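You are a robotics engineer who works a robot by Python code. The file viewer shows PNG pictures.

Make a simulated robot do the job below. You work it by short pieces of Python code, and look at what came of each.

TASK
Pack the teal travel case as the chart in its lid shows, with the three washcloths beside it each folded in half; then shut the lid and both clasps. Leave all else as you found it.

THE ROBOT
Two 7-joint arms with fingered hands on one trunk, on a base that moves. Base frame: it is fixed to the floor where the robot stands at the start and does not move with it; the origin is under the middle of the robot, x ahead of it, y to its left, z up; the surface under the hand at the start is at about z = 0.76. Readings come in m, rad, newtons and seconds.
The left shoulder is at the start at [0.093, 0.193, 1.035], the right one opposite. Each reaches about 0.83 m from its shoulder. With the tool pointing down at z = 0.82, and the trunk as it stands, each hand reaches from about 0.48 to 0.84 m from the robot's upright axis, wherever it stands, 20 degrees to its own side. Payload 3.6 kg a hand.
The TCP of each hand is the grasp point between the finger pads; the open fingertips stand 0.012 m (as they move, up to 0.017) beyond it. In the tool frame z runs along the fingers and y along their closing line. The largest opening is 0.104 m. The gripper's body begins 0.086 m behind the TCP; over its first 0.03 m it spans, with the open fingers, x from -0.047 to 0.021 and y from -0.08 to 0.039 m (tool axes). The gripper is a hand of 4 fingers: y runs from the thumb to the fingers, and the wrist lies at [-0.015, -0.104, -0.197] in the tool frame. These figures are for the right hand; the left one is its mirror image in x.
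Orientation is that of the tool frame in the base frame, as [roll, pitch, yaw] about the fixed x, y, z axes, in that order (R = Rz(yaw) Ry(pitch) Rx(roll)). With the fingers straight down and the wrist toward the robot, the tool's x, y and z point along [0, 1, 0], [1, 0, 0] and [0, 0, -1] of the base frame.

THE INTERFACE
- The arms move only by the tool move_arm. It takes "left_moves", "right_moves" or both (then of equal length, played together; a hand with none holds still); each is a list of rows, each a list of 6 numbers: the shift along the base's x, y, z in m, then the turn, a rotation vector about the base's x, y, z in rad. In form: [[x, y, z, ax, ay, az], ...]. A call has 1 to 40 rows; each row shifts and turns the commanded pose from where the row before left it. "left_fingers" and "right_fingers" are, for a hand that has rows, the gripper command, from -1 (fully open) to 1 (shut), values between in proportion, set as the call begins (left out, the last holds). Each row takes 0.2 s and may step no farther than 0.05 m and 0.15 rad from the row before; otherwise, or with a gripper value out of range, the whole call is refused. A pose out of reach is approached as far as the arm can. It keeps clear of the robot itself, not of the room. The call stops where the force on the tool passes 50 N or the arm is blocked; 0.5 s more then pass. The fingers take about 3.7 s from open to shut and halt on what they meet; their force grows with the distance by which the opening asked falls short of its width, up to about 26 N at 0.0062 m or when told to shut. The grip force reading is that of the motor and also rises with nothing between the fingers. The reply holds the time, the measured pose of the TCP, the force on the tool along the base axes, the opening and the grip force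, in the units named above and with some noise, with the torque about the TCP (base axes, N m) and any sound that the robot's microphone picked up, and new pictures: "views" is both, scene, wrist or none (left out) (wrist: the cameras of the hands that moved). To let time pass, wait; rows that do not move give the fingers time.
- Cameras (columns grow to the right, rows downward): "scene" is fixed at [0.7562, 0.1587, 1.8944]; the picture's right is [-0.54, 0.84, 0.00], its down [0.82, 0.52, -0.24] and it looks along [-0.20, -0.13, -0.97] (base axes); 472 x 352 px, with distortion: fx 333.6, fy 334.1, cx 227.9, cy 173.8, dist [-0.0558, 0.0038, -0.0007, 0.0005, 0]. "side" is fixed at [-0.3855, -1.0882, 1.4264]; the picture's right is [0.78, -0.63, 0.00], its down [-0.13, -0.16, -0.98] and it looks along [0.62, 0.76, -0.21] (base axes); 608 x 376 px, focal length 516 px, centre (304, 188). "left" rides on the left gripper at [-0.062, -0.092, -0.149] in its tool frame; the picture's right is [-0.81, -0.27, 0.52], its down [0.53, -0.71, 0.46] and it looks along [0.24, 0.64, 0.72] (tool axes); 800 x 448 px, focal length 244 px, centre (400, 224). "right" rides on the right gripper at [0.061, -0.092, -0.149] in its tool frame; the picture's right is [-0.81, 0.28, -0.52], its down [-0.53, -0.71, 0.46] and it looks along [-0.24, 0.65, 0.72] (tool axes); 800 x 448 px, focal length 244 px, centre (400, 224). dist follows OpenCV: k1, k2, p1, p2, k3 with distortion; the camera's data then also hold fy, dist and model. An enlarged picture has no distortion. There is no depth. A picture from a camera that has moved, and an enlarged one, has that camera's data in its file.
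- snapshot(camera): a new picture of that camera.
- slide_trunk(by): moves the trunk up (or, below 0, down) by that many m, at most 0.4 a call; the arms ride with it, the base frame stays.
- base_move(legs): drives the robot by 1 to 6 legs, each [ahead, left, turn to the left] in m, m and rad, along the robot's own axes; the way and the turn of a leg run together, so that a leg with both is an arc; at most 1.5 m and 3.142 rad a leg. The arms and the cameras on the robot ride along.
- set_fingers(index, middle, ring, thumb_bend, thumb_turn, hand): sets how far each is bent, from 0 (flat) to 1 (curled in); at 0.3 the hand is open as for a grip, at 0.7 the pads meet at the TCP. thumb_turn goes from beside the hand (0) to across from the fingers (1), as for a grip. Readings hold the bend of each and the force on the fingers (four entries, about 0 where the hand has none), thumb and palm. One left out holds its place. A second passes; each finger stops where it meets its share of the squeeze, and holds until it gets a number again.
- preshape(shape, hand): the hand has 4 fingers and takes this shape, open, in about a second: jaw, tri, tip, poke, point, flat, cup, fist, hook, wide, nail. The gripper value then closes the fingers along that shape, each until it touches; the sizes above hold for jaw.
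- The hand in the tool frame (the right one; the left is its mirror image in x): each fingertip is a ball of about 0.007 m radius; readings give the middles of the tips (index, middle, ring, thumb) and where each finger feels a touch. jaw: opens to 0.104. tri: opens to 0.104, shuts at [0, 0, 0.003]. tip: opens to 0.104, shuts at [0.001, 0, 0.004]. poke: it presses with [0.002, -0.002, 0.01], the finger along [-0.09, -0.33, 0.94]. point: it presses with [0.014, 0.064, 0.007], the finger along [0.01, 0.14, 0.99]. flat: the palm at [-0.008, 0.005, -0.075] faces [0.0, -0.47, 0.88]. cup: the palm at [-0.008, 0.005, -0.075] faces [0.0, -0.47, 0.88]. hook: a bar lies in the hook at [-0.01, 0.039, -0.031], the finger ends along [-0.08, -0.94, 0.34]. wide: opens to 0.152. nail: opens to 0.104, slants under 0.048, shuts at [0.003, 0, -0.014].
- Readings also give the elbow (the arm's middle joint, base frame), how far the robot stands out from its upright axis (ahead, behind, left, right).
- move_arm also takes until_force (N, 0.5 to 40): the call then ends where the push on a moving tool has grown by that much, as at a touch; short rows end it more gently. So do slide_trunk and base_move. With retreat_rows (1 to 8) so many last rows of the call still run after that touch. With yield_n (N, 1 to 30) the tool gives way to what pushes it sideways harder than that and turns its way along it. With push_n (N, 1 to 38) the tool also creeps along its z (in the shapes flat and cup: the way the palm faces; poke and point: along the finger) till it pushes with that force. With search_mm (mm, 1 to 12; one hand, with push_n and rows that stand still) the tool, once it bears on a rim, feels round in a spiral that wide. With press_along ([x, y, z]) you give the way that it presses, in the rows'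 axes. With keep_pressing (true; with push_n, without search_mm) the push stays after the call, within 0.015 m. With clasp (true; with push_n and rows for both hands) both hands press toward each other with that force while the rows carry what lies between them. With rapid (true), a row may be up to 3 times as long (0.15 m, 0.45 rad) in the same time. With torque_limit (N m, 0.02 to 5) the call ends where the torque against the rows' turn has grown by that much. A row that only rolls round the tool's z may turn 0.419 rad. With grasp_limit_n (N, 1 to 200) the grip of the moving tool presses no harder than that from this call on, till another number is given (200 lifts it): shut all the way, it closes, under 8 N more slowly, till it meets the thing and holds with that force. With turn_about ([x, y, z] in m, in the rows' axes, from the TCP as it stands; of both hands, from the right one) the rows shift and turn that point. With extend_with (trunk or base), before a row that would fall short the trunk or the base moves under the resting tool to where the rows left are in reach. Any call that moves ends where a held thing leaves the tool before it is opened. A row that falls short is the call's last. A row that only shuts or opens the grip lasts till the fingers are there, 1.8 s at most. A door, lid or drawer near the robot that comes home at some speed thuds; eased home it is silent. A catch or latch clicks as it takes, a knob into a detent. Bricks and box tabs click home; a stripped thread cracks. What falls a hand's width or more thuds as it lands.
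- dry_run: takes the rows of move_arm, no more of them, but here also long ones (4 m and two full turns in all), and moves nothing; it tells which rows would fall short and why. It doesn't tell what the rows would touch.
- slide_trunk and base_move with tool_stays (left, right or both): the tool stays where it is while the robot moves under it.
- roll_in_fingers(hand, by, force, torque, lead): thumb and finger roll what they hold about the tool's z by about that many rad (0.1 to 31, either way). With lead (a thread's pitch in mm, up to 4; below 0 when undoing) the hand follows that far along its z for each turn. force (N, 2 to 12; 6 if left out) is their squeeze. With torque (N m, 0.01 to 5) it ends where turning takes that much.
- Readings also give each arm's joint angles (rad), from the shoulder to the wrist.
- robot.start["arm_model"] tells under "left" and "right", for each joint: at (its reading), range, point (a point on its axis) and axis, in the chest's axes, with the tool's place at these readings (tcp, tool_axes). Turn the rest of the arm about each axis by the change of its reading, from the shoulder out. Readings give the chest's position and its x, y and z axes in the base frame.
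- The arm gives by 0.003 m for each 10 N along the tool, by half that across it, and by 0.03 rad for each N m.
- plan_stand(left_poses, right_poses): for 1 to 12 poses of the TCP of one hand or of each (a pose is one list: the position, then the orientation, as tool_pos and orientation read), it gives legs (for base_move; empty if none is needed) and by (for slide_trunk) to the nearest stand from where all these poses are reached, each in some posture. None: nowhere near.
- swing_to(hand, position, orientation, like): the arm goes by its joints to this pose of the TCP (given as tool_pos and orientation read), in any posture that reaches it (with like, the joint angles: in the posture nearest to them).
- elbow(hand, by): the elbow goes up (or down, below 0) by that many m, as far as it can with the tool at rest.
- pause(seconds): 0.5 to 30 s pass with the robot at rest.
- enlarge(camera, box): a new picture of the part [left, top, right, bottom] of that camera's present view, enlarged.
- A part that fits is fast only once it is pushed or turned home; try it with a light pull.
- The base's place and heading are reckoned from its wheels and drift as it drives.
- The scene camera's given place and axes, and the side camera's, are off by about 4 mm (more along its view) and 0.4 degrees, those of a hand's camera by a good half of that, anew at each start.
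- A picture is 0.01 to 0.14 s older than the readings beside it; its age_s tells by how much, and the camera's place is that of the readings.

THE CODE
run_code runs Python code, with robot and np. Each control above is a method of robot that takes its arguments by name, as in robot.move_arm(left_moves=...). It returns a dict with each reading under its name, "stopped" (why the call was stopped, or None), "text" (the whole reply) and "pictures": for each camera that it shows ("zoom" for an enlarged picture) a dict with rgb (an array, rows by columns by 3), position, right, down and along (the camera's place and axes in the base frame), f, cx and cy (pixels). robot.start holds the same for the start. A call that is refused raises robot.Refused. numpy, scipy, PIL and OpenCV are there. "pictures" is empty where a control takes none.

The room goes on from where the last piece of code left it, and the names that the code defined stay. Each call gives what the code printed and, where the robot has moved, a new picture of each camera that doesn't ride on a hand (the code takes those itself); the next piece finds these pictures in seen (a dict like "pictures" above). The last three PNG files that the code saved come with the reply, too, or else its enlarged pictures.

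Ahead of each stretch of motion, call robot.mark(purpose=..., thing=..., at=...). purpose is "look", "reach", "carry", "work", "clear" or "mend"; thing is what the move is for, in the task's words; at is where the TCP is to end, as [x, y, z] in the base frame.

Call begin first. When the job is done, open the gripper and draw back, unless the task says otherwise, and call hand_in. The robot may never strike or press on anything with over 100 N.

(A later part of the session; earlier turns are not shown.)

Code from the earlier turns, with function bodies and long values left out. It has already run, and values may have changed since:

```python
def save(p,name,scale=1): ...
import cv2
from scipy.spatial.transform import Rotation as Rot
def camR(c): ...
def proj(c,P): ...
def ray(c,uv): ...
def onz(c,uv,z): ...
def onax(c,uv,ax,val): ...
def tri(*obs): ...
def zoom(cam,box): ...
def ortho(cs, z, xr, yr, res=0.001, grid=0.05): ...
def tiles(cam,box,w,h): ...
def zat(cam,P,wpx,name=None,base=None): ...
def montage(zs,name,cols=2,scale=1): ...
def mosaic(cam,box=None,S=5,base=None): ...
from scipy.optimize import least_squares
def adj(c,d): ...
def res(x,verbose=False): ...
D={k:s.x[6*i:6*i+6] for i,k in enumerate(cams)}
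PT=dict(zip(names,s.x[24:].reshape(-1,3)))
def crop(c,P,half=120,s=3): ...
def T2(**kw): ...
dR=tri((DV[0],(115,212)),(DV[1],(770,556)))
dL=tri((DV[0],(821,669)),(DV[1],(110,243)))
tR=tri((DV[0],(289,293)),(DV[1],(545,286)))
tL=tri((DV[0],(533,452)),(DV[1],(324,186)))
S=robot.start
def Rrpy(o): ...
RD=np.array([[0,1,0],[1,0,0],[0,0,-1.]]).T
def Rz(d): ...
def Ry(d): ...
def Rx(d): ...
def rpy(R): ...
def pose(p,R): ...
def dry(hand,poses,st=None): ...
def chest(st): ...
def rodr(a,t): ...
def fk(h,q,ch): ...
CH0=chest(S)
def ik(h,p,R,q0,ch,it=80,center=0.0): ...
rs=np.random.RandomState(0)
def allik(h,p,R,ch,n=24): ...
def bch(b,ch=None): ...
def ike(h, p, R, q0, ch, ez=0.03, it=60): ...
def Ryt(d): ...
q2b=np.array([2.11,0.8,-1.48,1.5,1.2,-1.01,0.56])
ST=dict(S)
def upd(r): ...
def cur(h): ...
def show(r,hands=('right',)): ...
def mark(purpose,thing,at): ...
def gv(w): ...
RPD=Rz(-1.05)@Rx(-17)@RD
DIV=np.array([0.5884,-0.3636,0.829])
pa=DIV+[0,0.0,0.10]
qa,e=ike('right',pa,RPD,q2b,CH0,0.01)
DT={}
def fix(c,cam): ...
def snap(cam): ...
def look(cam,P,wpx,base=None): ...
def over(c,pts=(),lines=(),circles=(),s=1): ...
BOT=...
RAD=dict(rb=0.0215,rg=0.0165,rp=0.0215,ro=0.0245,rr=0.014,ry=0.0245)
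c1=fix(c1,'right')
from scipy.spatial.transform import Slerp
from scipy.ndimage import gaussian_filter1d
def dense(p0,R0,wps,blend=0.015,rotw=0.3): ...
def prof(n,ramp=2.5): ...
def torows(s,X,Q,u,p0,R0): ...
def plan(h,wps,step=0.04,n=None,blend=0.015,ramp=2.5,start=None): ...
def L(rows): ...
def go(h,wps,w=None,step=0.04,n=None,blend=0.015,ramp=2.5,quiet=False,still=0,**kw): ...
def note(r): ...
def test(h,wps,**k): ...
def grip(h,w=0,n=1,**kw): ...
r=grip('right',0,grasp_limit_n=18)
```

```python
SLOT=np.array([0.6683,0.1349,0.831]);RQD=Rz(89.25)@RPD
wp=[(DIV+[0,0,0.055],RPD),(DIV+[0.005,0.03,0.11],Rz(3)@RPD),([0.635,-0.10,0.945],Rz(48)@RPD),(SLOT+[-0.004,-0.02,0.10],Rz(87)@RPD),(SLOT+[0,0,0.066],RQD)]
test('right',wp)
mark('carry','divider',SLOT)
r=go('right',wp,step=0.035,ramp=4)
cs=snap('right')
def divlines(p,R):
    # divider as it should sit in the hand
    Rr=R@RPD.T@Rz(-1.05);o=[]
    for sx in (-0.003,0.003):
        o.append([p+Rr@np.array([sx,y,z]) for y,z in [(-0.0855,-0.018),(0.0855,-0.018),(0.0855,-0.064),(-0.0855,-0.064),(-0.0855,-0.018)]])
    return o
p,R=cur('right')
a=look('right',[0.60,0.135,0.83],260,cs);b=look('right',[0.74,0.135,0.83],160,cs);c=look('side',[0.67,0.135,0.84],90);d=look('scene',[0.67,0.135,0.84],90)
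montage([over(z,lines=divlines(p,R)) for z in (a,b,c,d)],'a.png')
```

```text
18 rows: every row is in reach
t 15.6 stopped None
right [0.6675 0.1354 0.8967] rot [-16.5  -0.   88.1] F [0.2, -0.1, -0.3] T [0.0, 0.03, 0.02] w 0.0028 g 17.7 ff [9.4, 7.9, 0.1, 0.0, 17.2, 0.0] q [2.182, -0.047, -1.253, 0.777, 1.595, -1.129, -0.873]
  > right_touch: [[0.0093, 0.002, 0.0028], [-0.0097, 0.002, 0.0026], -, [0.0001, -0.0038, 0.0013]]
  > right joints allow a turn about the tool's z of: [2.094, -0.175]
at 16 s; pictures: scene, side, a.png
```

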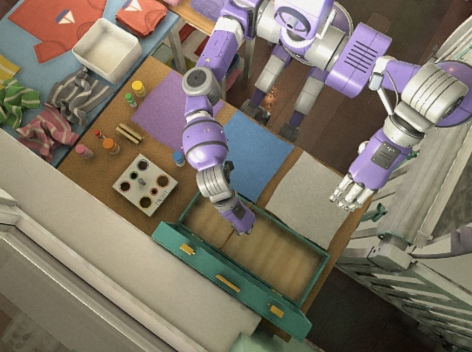

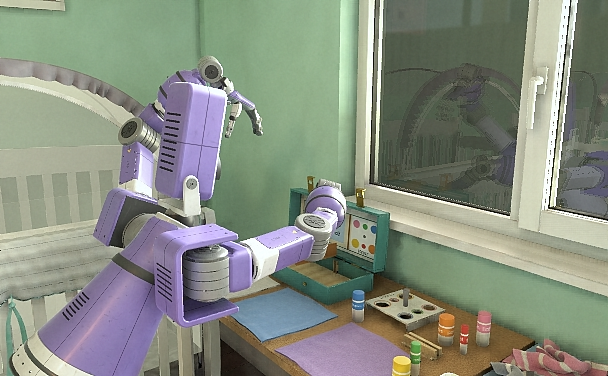

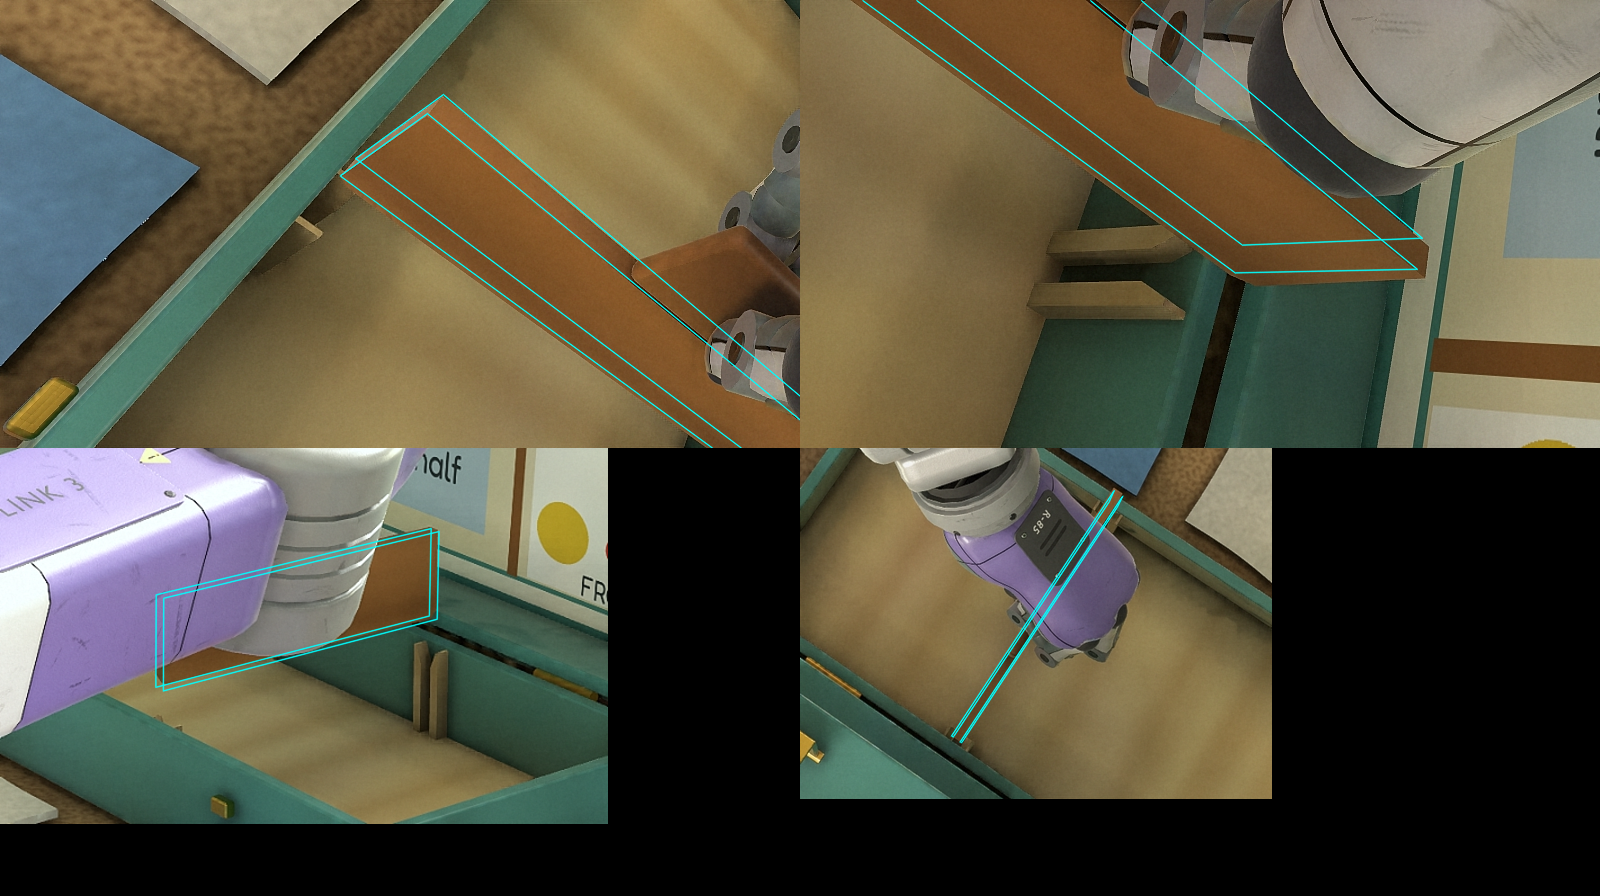

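```python
RQD2=Rz(88.2)@Rx(-17.3)@RD
r=go('right',[(SLOT+[0,0.0009,0.052],RQD2),(SLOT+[0,0.0009,-0.004],RQD2)],step=0.008,blend=0.003,until_force=6)
cs=snap('right')
a=look('right',[0.60,0.135,0.80],260,cs);b=look('right',[0.74,0.135,0.80],160,cs);c=look('side',[0.67,0.135,0.82],90);d=look('scene',[0.67,0.135,0.82],90)
montage([a,b,c,d],'a.png')
```

```text
t 19.4 stopped stopped in row 11 (right hand): the force on the tool changed by as much as was asked; the commanded pose now lies on the row's line, as far along as the tool got
right [0.6683 0.136  0.8322] rot [-17.4  -0.1  88.6] F [0.0, -0.1, 1.2] T [-0.03, -0.01, 0.0] w 0.0032 g 17.7 ff [9.5, 7.6, 0.0, 0.0, 17.4, 0.0] q [2.087, -0.023, -1.342, 0.817, 1.597, -1.002, -0.901]
  > right_touch: [[0.0093, 0.0013, 0.003], [-0.0089, 0.0023, 0.0037], -, [0.0001, -0.0041, 0.002]]
  > right joints allow a turn about the tool's z of: [2.269, -0.175]
  > stopped in row 11 (right hand): the force on the tool changed by as much as was asked; the commanded pose now lies on the row's line, as far along as the tool got
at 19 s; pictures: scene, side, a.png
```

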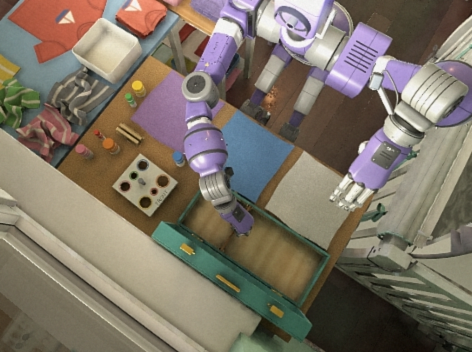

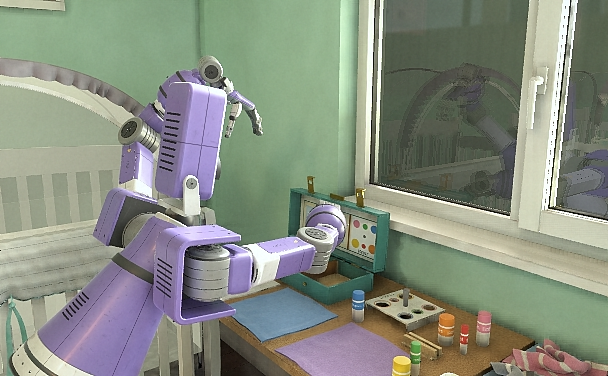

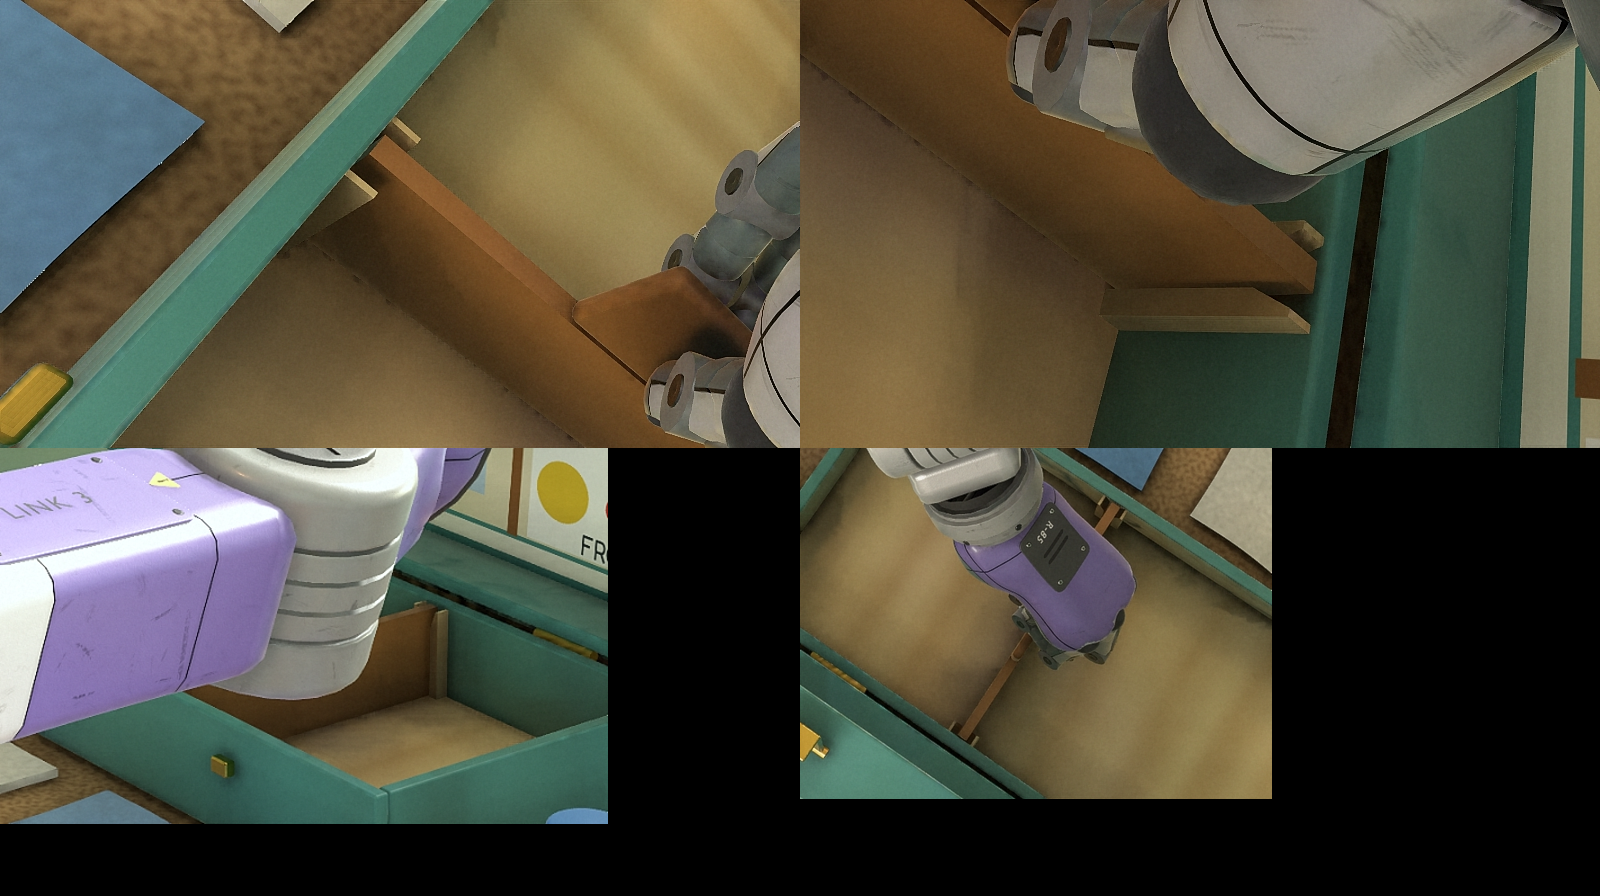

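```python
KN=np.array([0.7060,-0.2099,0.816]);RPT=Rz(-35)@RD
p,R=cur('right')
mark('clear','divider',p+[0,0,0.06])
r=grip('right',0.022)
mark('reach','bottle tray',KN)
wp=[(p+[-0.003,0,0.05],R),(p+[-0.01,-0.04,0.085],Rz(-8)@R),([0.68,-0.08,0.92],Rz(15)@RD),(KN+[0,0.01,0.085],Rz(-32)@RD),(KN+[0,0,0.045],RPT),(KN,RPT)]
test('right',wp)
r=go('right',wp,w=0.036,step=0.035,ramp=4,blend=0.01)
cs=snap('right')
a=look('right',KN,200,cs);c=look('side',KN,90);d=look('scene',KN,90)
montage([a,c,d],'a.png')
```

```text
t 20.8 stopped None
right [0.6683 0.136  0.8317] rot [-17.4  -0.1  88.5] F [0.1, 0.1, 0.0] T [-0.02, 0.01, 0.01] w 0.0228 g 0.0 ff [0.1, 0.1, 0.1, 0.0, 0.1, 0.1] q [2.086, -0.023, -1.342, 0.817, 1.597, -1.002, -0.901]
  > left_mean force: [0.09, -0.03, -0.11]
  > right_mean force: [0.06, 0.02, 0.58]
  > right joints allow a turn about the tool's z of: [2.269, -0.175]
21 rows: every row is in reach
t 26.3 stopped None
right [ 0.706  -0.2102  0.816 ] rot [ -0.1   0.1 -35. ] F [0.0, 0.1, 0.1] T [-0.01, 0.0, -0.01] w 0.0364 g 0.1 ff [0.0, 0.1, 0.1, 0.0, 0.0, 0.0] q [2.154, 0.541, -1.564, 1.253, 0.908, -1.4, 1.386]
  > right joints allow a turn about the tool's z of: [0.873, -1.745]
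at 26 s; pictures: scene, side, a.png
```

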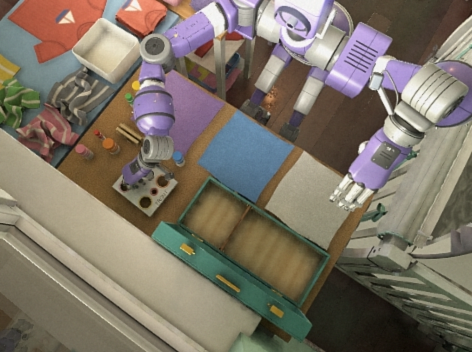

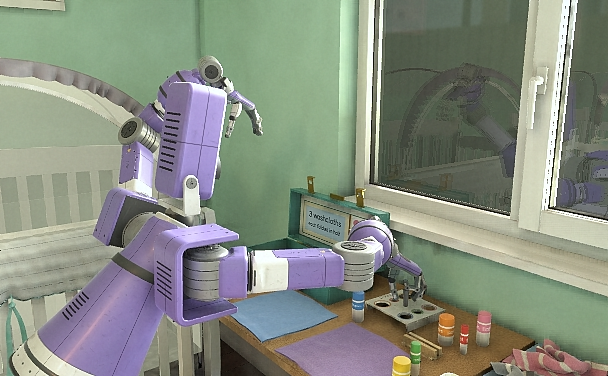

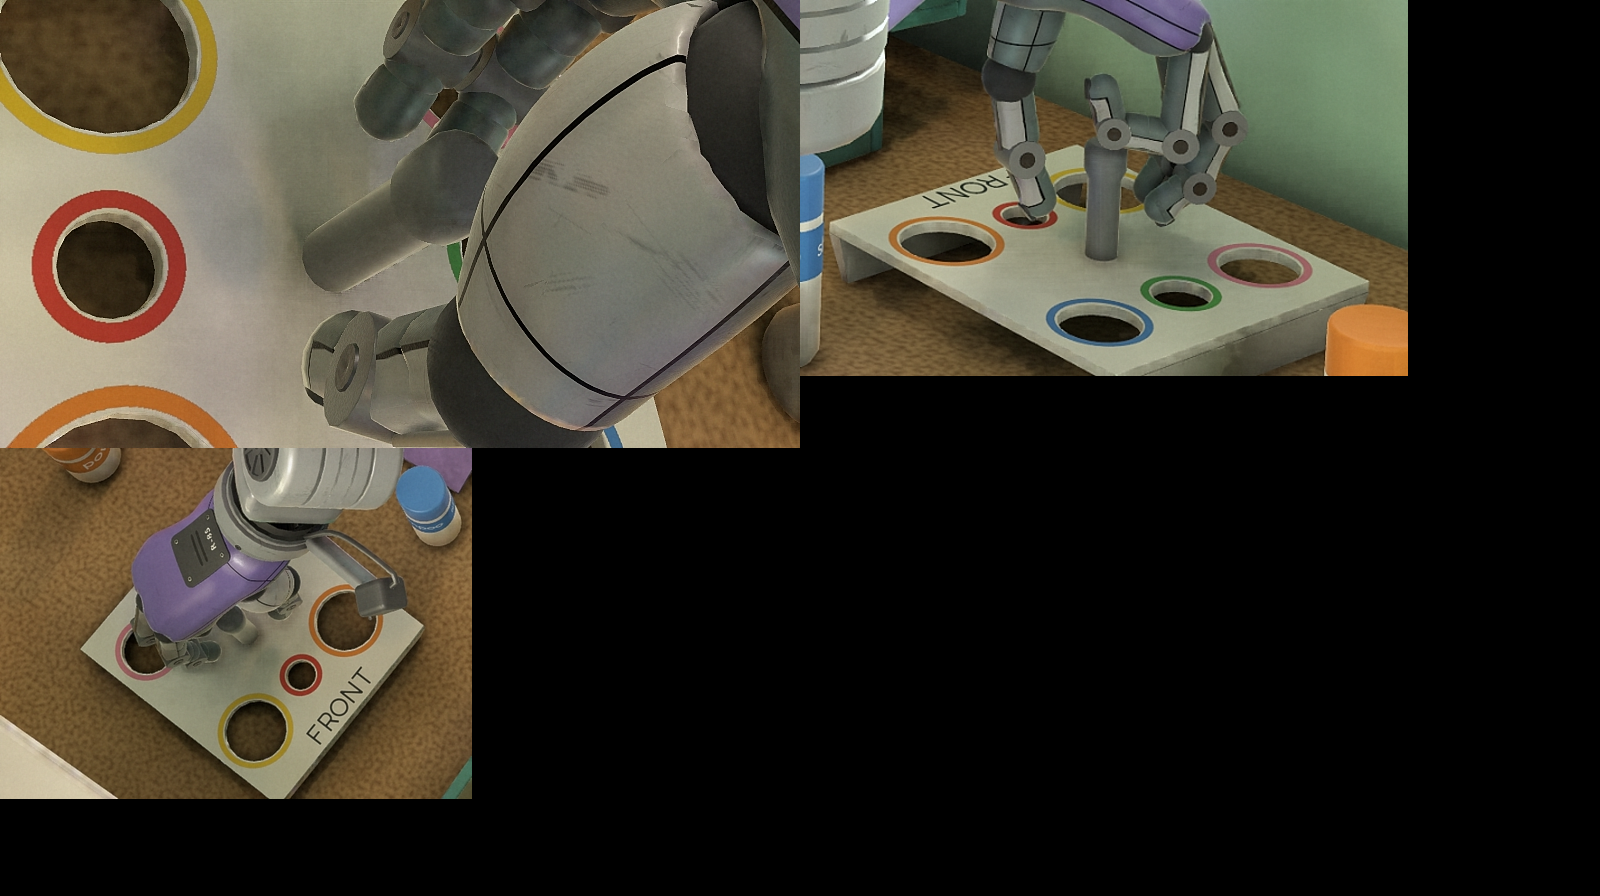

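```python
r=grip('right',0,grasp_limit_n=22)
ringk=['ry','rr','ro','rp','rg','rb']
def ringpts(c,k,cen,rad,col):
    pass
cs=snap('right')
a=look('right',KN,330,cs);d=look('scene',KN,80)
circ=[(PT[k],v) for k,v in RAD.items()]
montage([over(a,circles=circ),over(d,circles=circ)],'a.png')
print(ST['right_fingertips'])
```

```text
t 28.4 stopped None
right [ 0.7061 -0.2103  0.8156] rot [ -0.1  -0.  -34.9] F [-0.1, -0.1, 0.0] T [-0.12, -0.02, 0.02] w 0.0052 g 22.0 ff [20.8, 24.3, 0.1, 0.0, 19.6, 0.1] q [2.154, 0.541, -1.564, 1.253, 0.904, -1.4, 1.386]
  > left_mean force: [0.14, 0.08, -0.08]
  > right_mean force: [0.18, 0.05, 0.1]
  > right_touch: [[0.0061, 0.0057, 0.0046], [-0.0053, 0.0054, 0.0087], -, [0.0013, -0.0062, 0.0017]]
  > right joints allow a turn about the tool's z of: [0.873, -1.745]
[[0.0078, 0.0075, 0.004], [-0.009, 0.0072, 0.0029], [-0.025, -0.007, -0.0606], [0.0013, -0.0107, 0.0015]]
at 28 s; pictures: scene, side, a.png
```

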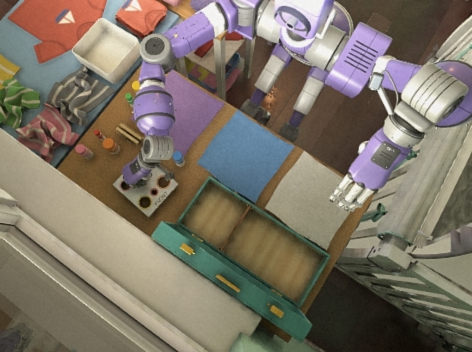

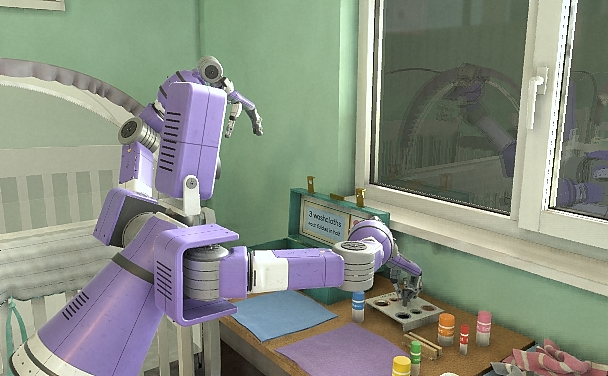

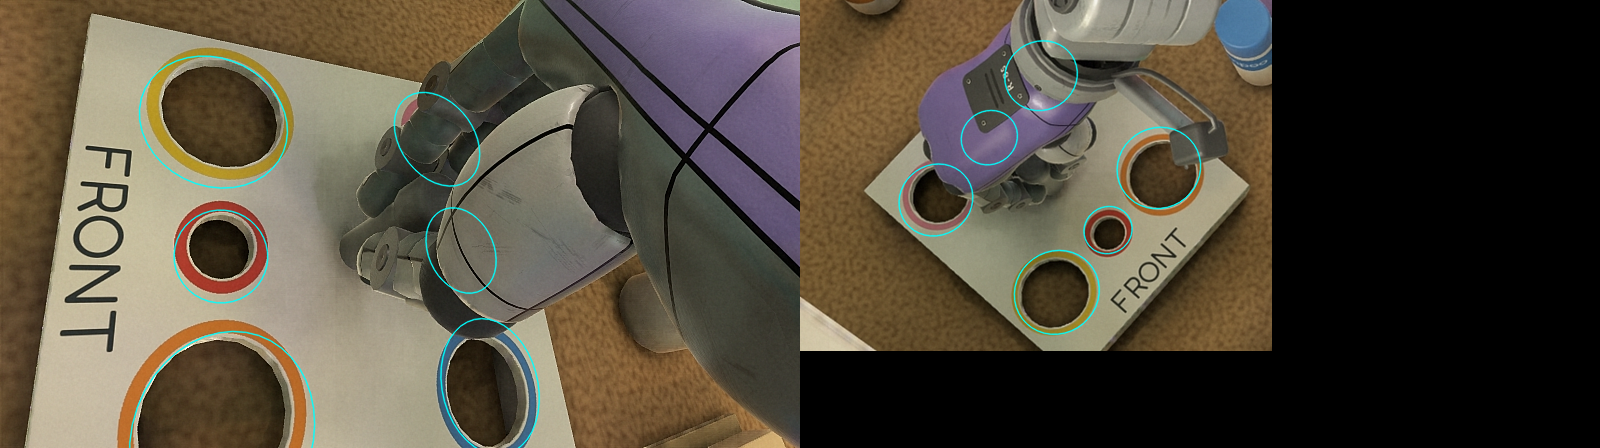

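```python
TK=np.array([0.6698,0.0498,0.816+0.0075]);RQT=Rz(93.15)@RPT
wp=[(KN+[-0.003,0,0.06],RPT),(KN+[-0.02,0.015,0.112],Rz(12)@RPT),([0.648,-0.085,0.93],Rz(75)@RPT),([0.655,0.03,0.925],RQT),(TK+[-0.003,-0.002,0.085],RQT)]
test('right',wp)
mark('carry','bottle tray',TK)
r=go('right',wp,step=0.03,ramp=4)
p,R=cur('right')
cs=snap('right')
a=look('right',p-[0,0,0.03],480,cs);c=look('side',p-[0,0,0.04],110);d=look('scene',p-[0,0,0.03],90)
TL={k:Rz(94.92)@(PT[k]-np.array([0.7060,-0.2099,0.7873]))*[1,1,0] for k in RAD}
print(TL)
def traymodel(o,Rt):
    a=np.linspace(0,2*np.pi,40)
    Ls=[o+(TL[k]+RAD[k]*np.c_[np.cos(a),np.sin(a),0*a])@Rt.T for k in RAD]
    Ls.append(o+np.array([[-0.0894,-0.074,0],[0.0808,-0.074,0],[0.0808,0.074,0],[-0.0894,0.074,0],[-0.0894,-0.074,0]])@Rt.T)
    return Ls
o=p-[0,0,0.0283];Rt=R@RPT.T@Rz(-94.92)
montage([over(z,lines=traymodel(o,Rt)) for z in (a,c,d)],'a.png')
```

```text
17 rows: every row is in reach
t 33.3 stopped stopped in row 23 (right hand): the held thing left the tool; the commanded pose is now the measured one
right [0.6622 0.0395 0.9148] rot [ 0.   0.3 57.6] F [0.1, 0.4, -1.3] T [-0.09, 0.03, 0.01] w 0.0 g 21.5 ff [38.2, 30.1, 0.1, 0.1, 0.0, 0.0] q [2.225, 0.236, -1.319, 1.047, 1.592, -1.176, -0.215]
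  > right_touch: [[0.003, 0.0096, -0.0178], [-0.0083, 0.0222, -0.0163], -, -]
  > right joints allow a turn about the tool's z of: [1.92, -0.524]
  > stopped in row 23 (right hand): the held thing left the tool; the commanded pose is now the measured one
{'rb': array([ 0.0461, -0.0475,  0.    ]), 'rg': array([ 0.0458, -0.0003,  0.    ]), 'rp': array([ 0.0461,  0.0469, -0.    ]), 'ro': array([-0.0456, -0.0465,  0.    ]), 'rr': array([-0.0458, -0.    ,  0.    ]), 'ry': array([-0.0457,  0.0459, -0.    ])}
at 34 s; pictures: scene, side, a.png
```

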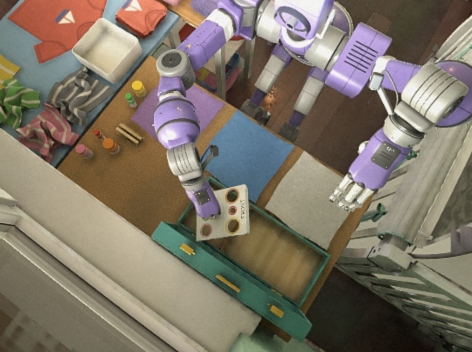

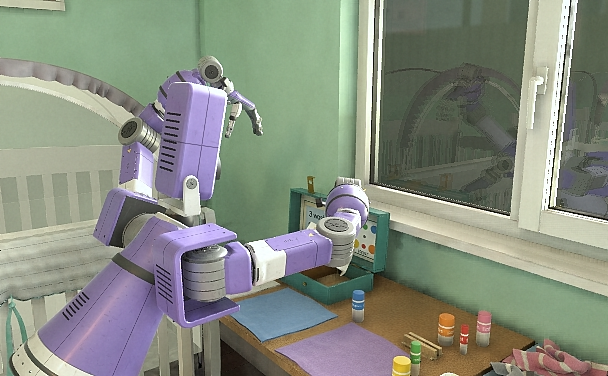

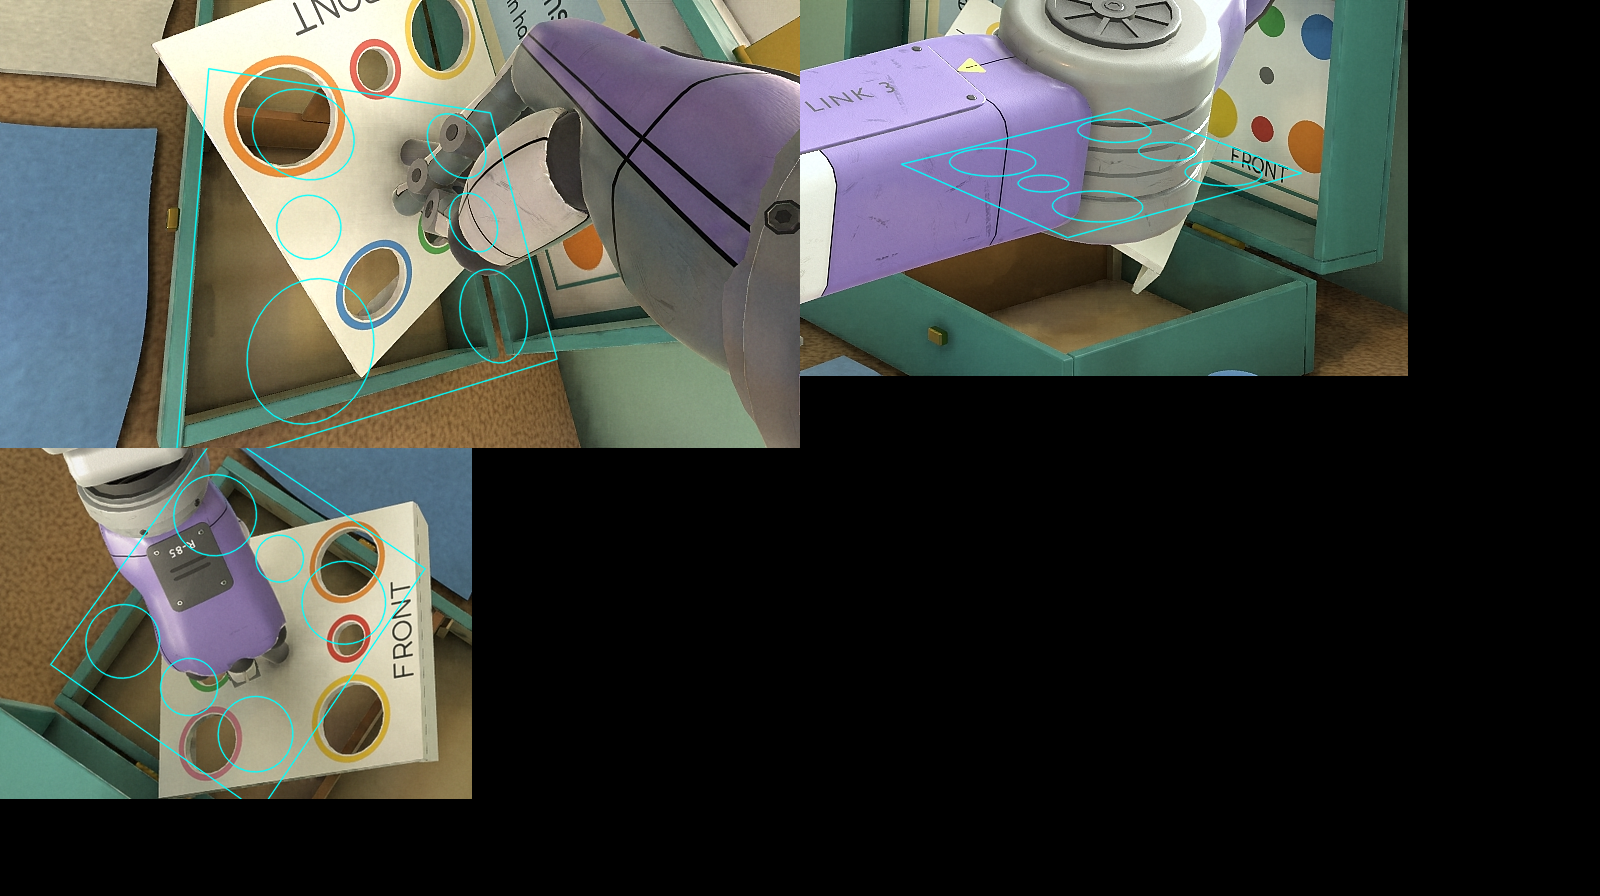

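```python
TA,TC,TD=a,c,d
obs=[(TA,dict(ro=(284,116),rr=(375,69),rb=(374,285))),(TD,dict(ro=(347,562-448),rr=(348,638-448),ry=(351,718-448),rp=(210,743-448)))]
corn={'o':[-0.0894,-0.074,0],'b':[0.0808,-0.074,0],'p':[0.0808,0.074,0],'y':[-0.0894,0.074,0]}
obs[0][1].update({'o':(152,44),'b':(362,376)});obs[1][1].update({'o':(415,502-448),'y':(421,759-448)})
LP={**TL,**{k:np.array(v) for k,v in corn.items()}}
def fitpose(obs,o0,R0):
    def f(x):
        Rt=Rot.from_rotvec(x[3:]).as_matrix()@R0
        return np.concatenate([(proj(c,x[:3]+np.array([LP[k] for k in o])@Rt.T)-np.array(list(o.values()))).ravel() for c,o in obs])
    s=least_squares(f,np.r_[o0,0,0,0]);print('res',np.round(s.fun,1))
    return s.x[:3],Rot.from_rotvec(s.x[3:]).as_matrix()@R0
o,Rt=fitpose(obs,o,Rz(-55))
print(o,Rt,np.degrees(Rot.from_matrix(Rt).as_euler('xyz')))
p,R=cur('right')
print('knob base in tool',R.T@(o-p),'axis',R.T@Rt[:,2],'top',R.T@(o+0.0495*Rt[:,2]-p))
for k,v in corn.items(): print(k,o+Rt@np.array(v),o+Rt@(np.array(v)-[0,0,0.027]))
r=upd(robot.pause(seconds=0.5));show(r);print(ST['right_fingertips'],ST['right_bend'],r.get('right_touch'))
a=look('right',p,200);d=look('scene',p-[0,0,0.03],90)
l=look('left',p,200)
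montage([a,over(d,lines=traymodel(o,Rt)),over(l,lines=traymodel(o,Rt))],'a.png')
```

```text
res [ 2.8  2.3 -1.3 -0.1  0.4 -0.8 -1.8 -1.2 -0.8 -0.2  0.3 -0.4  0.7  1.1 -1.5  0.7 -1.1 -0.3 -0.5  0.5  1.3 -0.3]
[0.6647 0.0716 0.9017] [[ 0.5448  0.8289  0.1268]
 [-0.6862  0.5276 -0.5007]
 [-0.4819  0.1858  0.8563]] [ 12.2404  28.8112 -51.5544]
knob base in tool [0.0151 0.0285 0.0129] axis [-0.3754 -0.3596 -0.8543] top [-0.0035  0.0107 -0.0294]
o [0.5546 0.0939 0.9311] [0.5512 0.1074 0.908 ]
b [ 0.6474 -0.0229  0.849 ] [ 0.6439 -0.0094  0.8259]
p [0.77   0.0552 0.8765] [0.7666 0.0687 0.8534]
y [0.6773 0.172  0.9586] [0.6739 0.1855 0.9354]
t 34.9 stopped None
right [0.6623 0.0393 0.9144] rot [-0.1  0.2 57.5] F [0.1, 0.0, -1.2] T [-0.05, 0.01, 0.0] w 0.004 g 14.2 ff [8.5, 10.0, 0.0, 0.1, 0.0, 0.0] q [2.224, 0.237, -1.321, 1.051, 1.588, -1.173, -0.211]
[[0.0112, 0.0, 0.0034], [-0.0089, 0.0067, 0.0069], [-0.025, -0.006, -0.0611], [-0.005, -0.0076, -0.0028]] [0.7, 0.68, 0.99, 0.62, 1.0] [[0.0064, 0.0109, -0.0228], [-0.005, 0.0228, -0.0162], None, None]
at 35 s; pictures: scene, side, a.png
```

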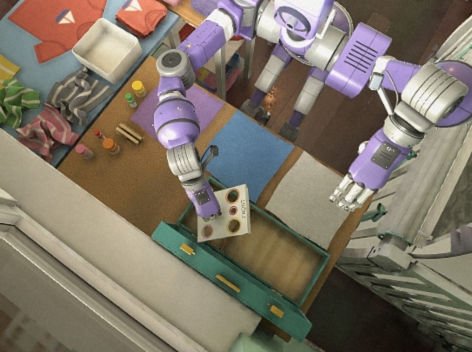

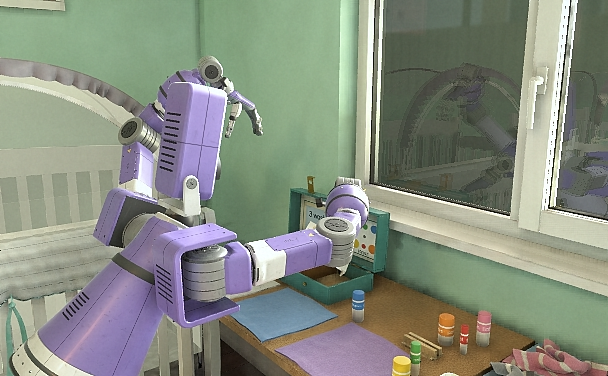

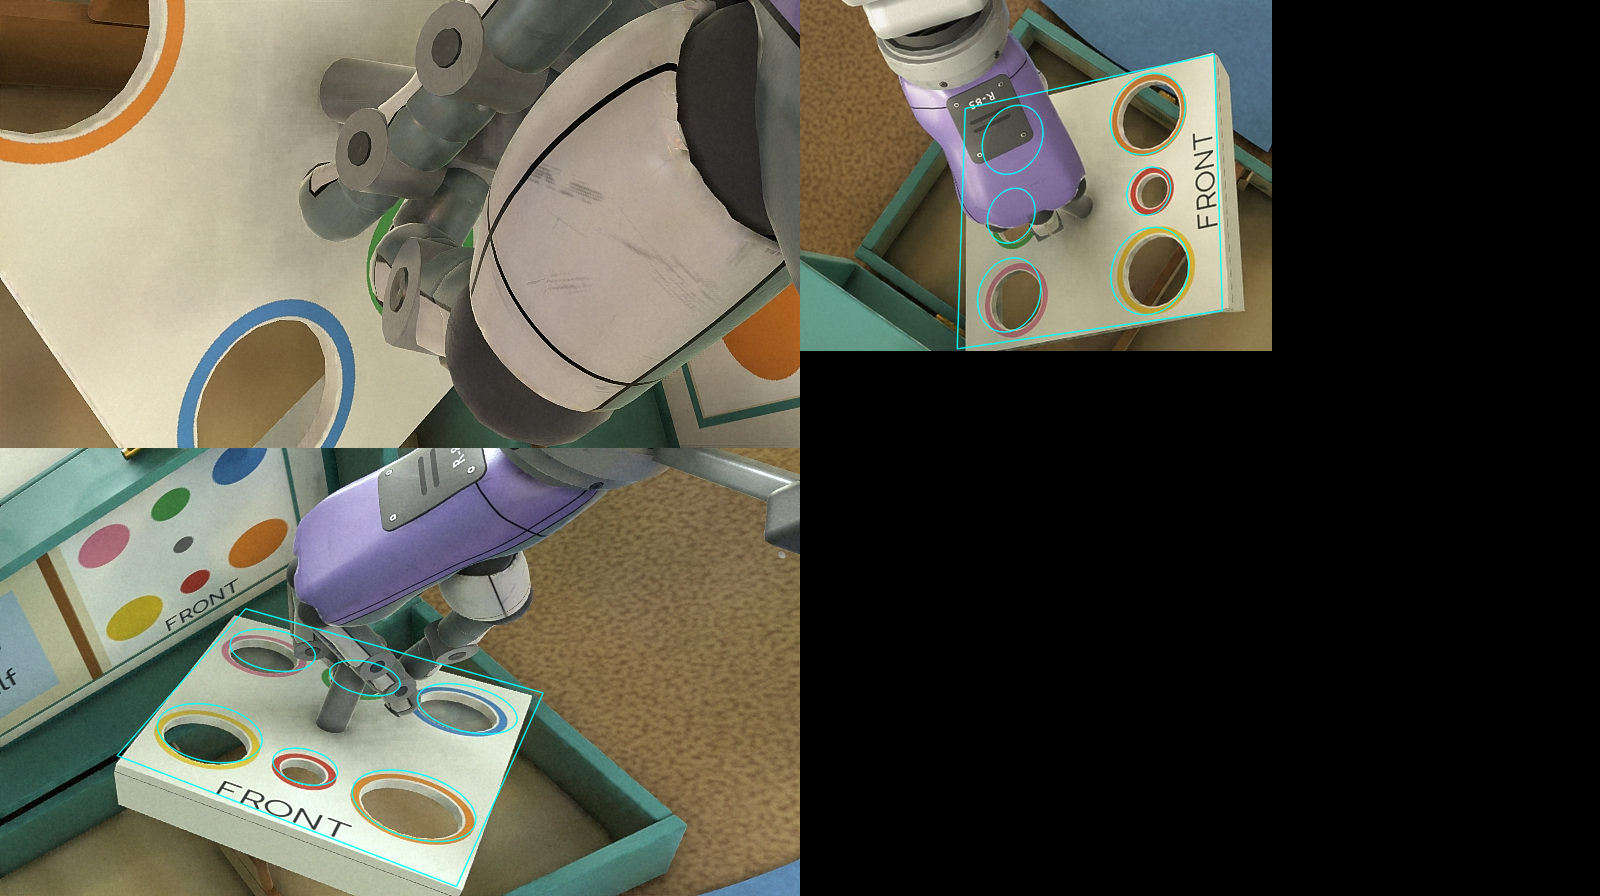

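```python
r=robot.snapshot(camera='right');print(r['text'][:1500])
COL={}
def ringmask(im,k):
    hsv=cv2.cvtColor(im,cv2.COLOR_RGB2HSV).astype(int);H,Sa,V=hsv[...,0],hsv[...,1],hsv[...,2]
    if k=='rb': return (H>95)&(H<115)&(Sa>80)&(V>50)
    if k=='rg': return (H>42)&(H<72)&(Sa>90)&(V>40)
    if k=='rp': return ((H>165)|(H<4))&(Sa>55)&(Sa<160)&(V>60)
    if k=='rr': return ((H>174)|(H<7))&(Sa>160)&(V>60)
    if k=='ro': return (H>8)&(H<17)&(Sa>170)&(V>110)
    if k=='ry': return (H>20)&(H<29)&(Sa>165)&(V>90)
def trayfit(cs,o,Rt,tol=(0.008,0.005,0.0035),level=False):
    o=np.array(o,float)
    for t in tol:
        data=[]
        for c in cs:
            for k in RAD:
                v,u=np.nonzero(ringmask(c['rgb'],k))
                if len(u)==0: continue
                d=np.c_[(u+0.5-c['cx'])/c['f'],(v+0.5-c['cy'])/c['f'],np.ones(len(u))]@camR(c)
                dl=d@Rt;pl=(c['position']-o)@Rt;X=pl+dl*(-pl[2]/dl[:,2])[:,None]
                m=np.abs(np.linalg.norm(X-TL[k],axis=1)-(RAD[k]-0.002))<t
                if m.sum()>30:
                    d=d[m];d=d[rs.choice(len(d),min(len(d),600),replace=False)];data.append((c['position'],d,k))
        def f(x):
            Rr=Rot.from_rotvec(x[3:]).as_matrix()@Rt;out=[]
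            for pc,d,k in data:
                dl=d@Rr;pl=(pc-o-x[:3])@Rr;X=pl+dl*(-pl[2]/dl[:,2])[:,None]
                out.append(np.linalg.norm(X-TL[k],axis=1)-(RAD[k]-0.002))
            return np.concatenate(out)*1000
        s=least_squares(f,np.zeros(6),x_scale=[.001]*3+[.01]*3,loss='soft_l1',f_scale=2)
        o=o+s.x[:3];Rt=Rot.from_rotvec(s.x[3:]).as_matrix()@Rt
    print('rings',[k for _,_,k in data],'rms mm %.2f'%s.fun.std(),'o',o,'euler',np.round(np.degrees(Rot.from_matrix(Rt).as_euler('xyz')),2))
    return o,Rt
a=look('right',o,480);d=look('scene',o,90);l=look('left',o,200)
o,Rt=trayfit([a,d,l],o,Rt)
montage([over(z,lines=traymodel(o,Rt)) for z in (a,d,l)],'a.png')
p,R=cur('right')
Tgt=np.array([0.6698,0.0498,0.7873+0.007]);Rtg=Rz(-1.77)
def handfor(o2,R2,o=None,Rt=None):
    o=globals()['o'] if o is None else o;Rt=globals()['Rt'] if Rt is None else Rt
    p,R=cur('right');Q=R2@Rt.T;return o2+Q@(p-o),Q@R
print('knob base in tool',R.T@(o-p),'axis',R.T@Rt[:,2])
h1=handfor(Tgt+[0,0,0.068],Rtg);h2=handfor(Tgt,Rtg);print(h1,h2)
test('right',[h1,h2])
for h in (h1,h2): print(ike('right',h[0],h[1],np.array(ST['right_joint angles']),chest(ST),0))
```

```text
taken
rings ['rb', 'rg', 'ro', 'rr', 'ry', 'rg', 'rp', 'ro', 'rr', 'ry', 'rb', 'rg', 'rp', 'ro', 'rr', 'ry'] rms mm 0.96 o [0.665  0.0745 0.9001] euler [ 13.41  28.85 -49.12]
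knob base in tool [0.0166 0.0311 0.0141] axis [-0.3851 -0.3595 -0.85  ]
(array([0.6841, 0.0307, 0.8919]), array([[-0.8499, -0.2207,  0.4784],
       [-0.3595,  0.9067, -0.2205],
       [-0.3851, -0.3595, -0.85  ]])) (array([0.6841, 0.0307, 0.8239]), array([[-0.8499, -0.2207,  0.4784],
       [-0.3595,  0.9067, -0.2205],
       [-0.3851, -0.3595, -0.85  ]]))
11 rows: every row is in reach
(array([ 2.175 ,  0.0893, -1.2199,  0.9087,  1.4176, -1.3729, -1.2343]), np.float64(1.2101715247073197e-07))
(array([ 2.1965,  0.1321, -1.5604,  0.9468,  1.6415, -1.1204, -1.2241]), np.float64(9.749258542181299e-08))
at 35 s; pictures: scene, side, a.png
```

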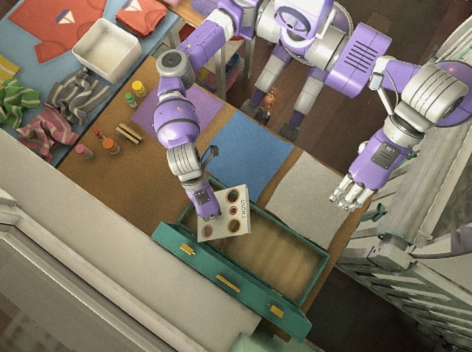

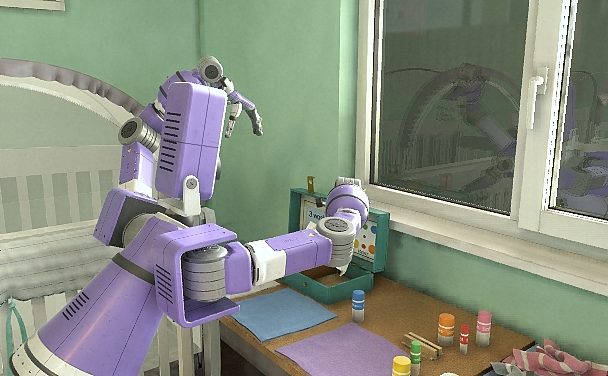

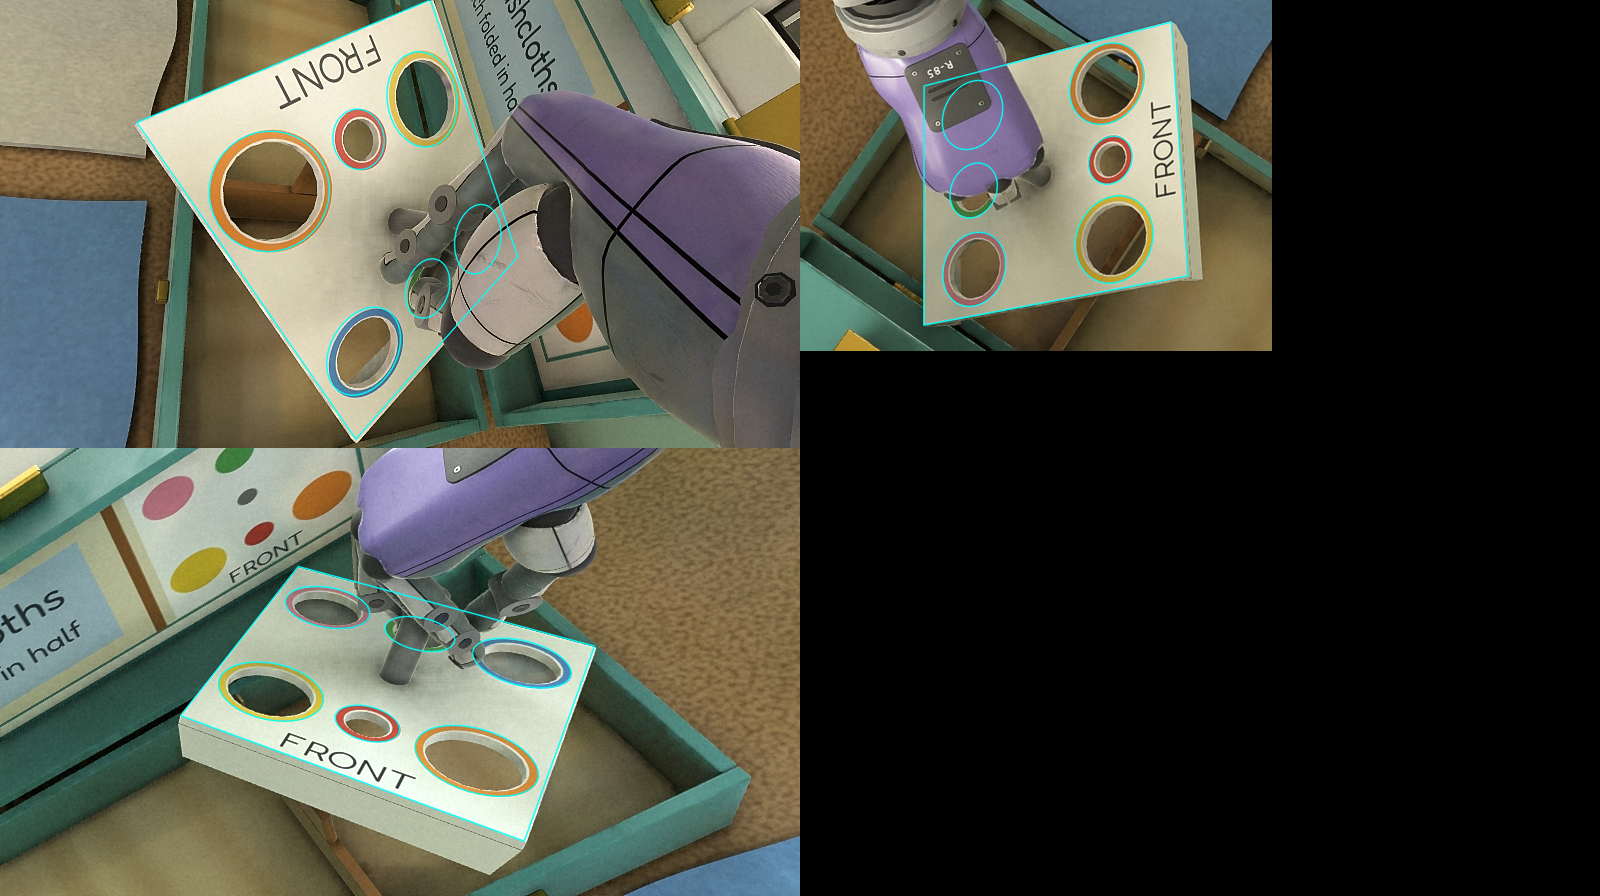

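```python
CO=np.array([0.5690,-0.0300,0]);CR=Rz(-1.77)   # case frame: origin at the outer front right corner
def tocase(P): return (np.atleast_2d(P)-CO)@CR
def fromcase(P): return np.array(P,float)@CR.T+CO
def boxd(P,lo,hi): return np.linalg.norm(np.maximum(np.maximum(np.array(lo)-P,P-np.array(hi)),0),axis=1)
OBS=dict(front=([0,0,.76],[.007,.468,.82]),right=([0,0,.76],[.188,.007,.82]),back=([.18,0,.76],[.25,.468,.83]),left=([0,.461,.76],[.188,.468,.82]),div=([0,.159,.76],[.188,.177,.814]),tab=([.065,.165,.76],[.123,.171,.848]),lidside=([.191,0,.82],[.25,.007,1.01]),lidleft=([.191,.461,.82],[.25,.468,1.01]),lidtop=([.203,0,1.0],[.26,.468,1.01]))
gx,gy=np.meshgrid(np.linspace(-0.0894,0.0808,25),np.linspace(-0.074,0.074,25))
TP=np.r_[np.c_[gx.ravel(),gy.ravel(),-0.005+0*gx.ravel()],np.c_[np.full(25,-0.085),gy[:,0],np.full(25,-0.027)],np.c_[np.full(25,0.076),gy[:,0],np.full(25,-0.027)]]
Rm=Slerp([0,1],Rot.from_matrix([Rt,Rtg]))
wp=[handfor(np.array([0.655,0.058,0.895]),Rm(0.5).as_matrix()),handfor(np.array([0.662,0.047,0.878]),Rm(0.95).as_matrix()),handfor(Tgt+[0,0,0.062],Rtg)]
rows=plan('right',wp,step=0.02,blend=0.01,ramp=3)
p,R=cur('right');pp,RR=p.copy(),R.copy()
for rw in rows:
    pp=pp+rw[:3];RR=Rot.from_rotvec(rw[3:]).as_matrix()@RR;Q=RR@R.T
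    X=tocase(pp+(o-p+TP@Rt.T)@Q.T)
    dd={k:boxd(X,*v).min() for k,v in OBS.items()};k=min(dd,key=dd.get);print(k,round(dd[k],3),end=' | ')
print(len(rows))
```

```text
right 0.021 | right 0.016 | right 0.013 | right 0.015 | right 0.02 | right 0.022 | right 0.024 | back 0.024 | back 0.012 | back 0.006 | 10
at 35 s; pictures: none, as the robot has not moved
```

```python
wp[-1]=handfor(Tgt+[-0.002,0,0.070],Rtg)
mark('mend','bottle tray',h2[0])
p0_,R0_=cur('right')
r=go('right',wp,step=0.02,blend=0.01,ramp=3)
p,R=cur('right');Q=R@R0_.T;o=p+Q@(o-p0_);Rt=Q@Rt
a=look('right',o,520);d=look('scene',o,90);l=look('left',o,200)
o,Rt=trayfit([a,d,l],o,Rt,tol=(0.012,0.008,0.005,0.0035))
print('knob base in tool',R.T@(o-p),'axis',R.T@Rt[:,2])
montage([over(z,lines=traymodel(o,Rt)) for z in (a,d,l)],'a.png')
```

```text
t 37.5 stopped None
right [0.6819 0.0303 0.8936] rot [-24.   21.3 103.8] F [-0.2, 0.2, -1.2] T [-0.06, -0.05, -0.01] w 0.0016 g 3.3 ff [7.2, 7.7, 0.0, 0.1, 0.0, 0.1] q [2.248, 0.11, -1.381, 0.915, 1.567, -1.306, -1.222]
  > right_touch: [[0.0039, 0.0089, -0.0218], [-0.0051, 0.0218, -0.017], -, -]
  > right joints allow a turn about the tool's z of: [3.142, -0.349]
rings ['rb', 'ro', 'rr', 'ry', 'rb', 'rg', 'rp', 'ry', 'rg', 'rp', 'rr', 'ry'] rms mm 0.98 o [0.6635 0.0458 0.8673] euler [-5.72  7.65  6.21]
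knob base in tool [0.02   0.0277 0.0101] axis [-0.5181 -0.2827 -0.8073]
at 38 s; pictures: scene, side, a.png
```

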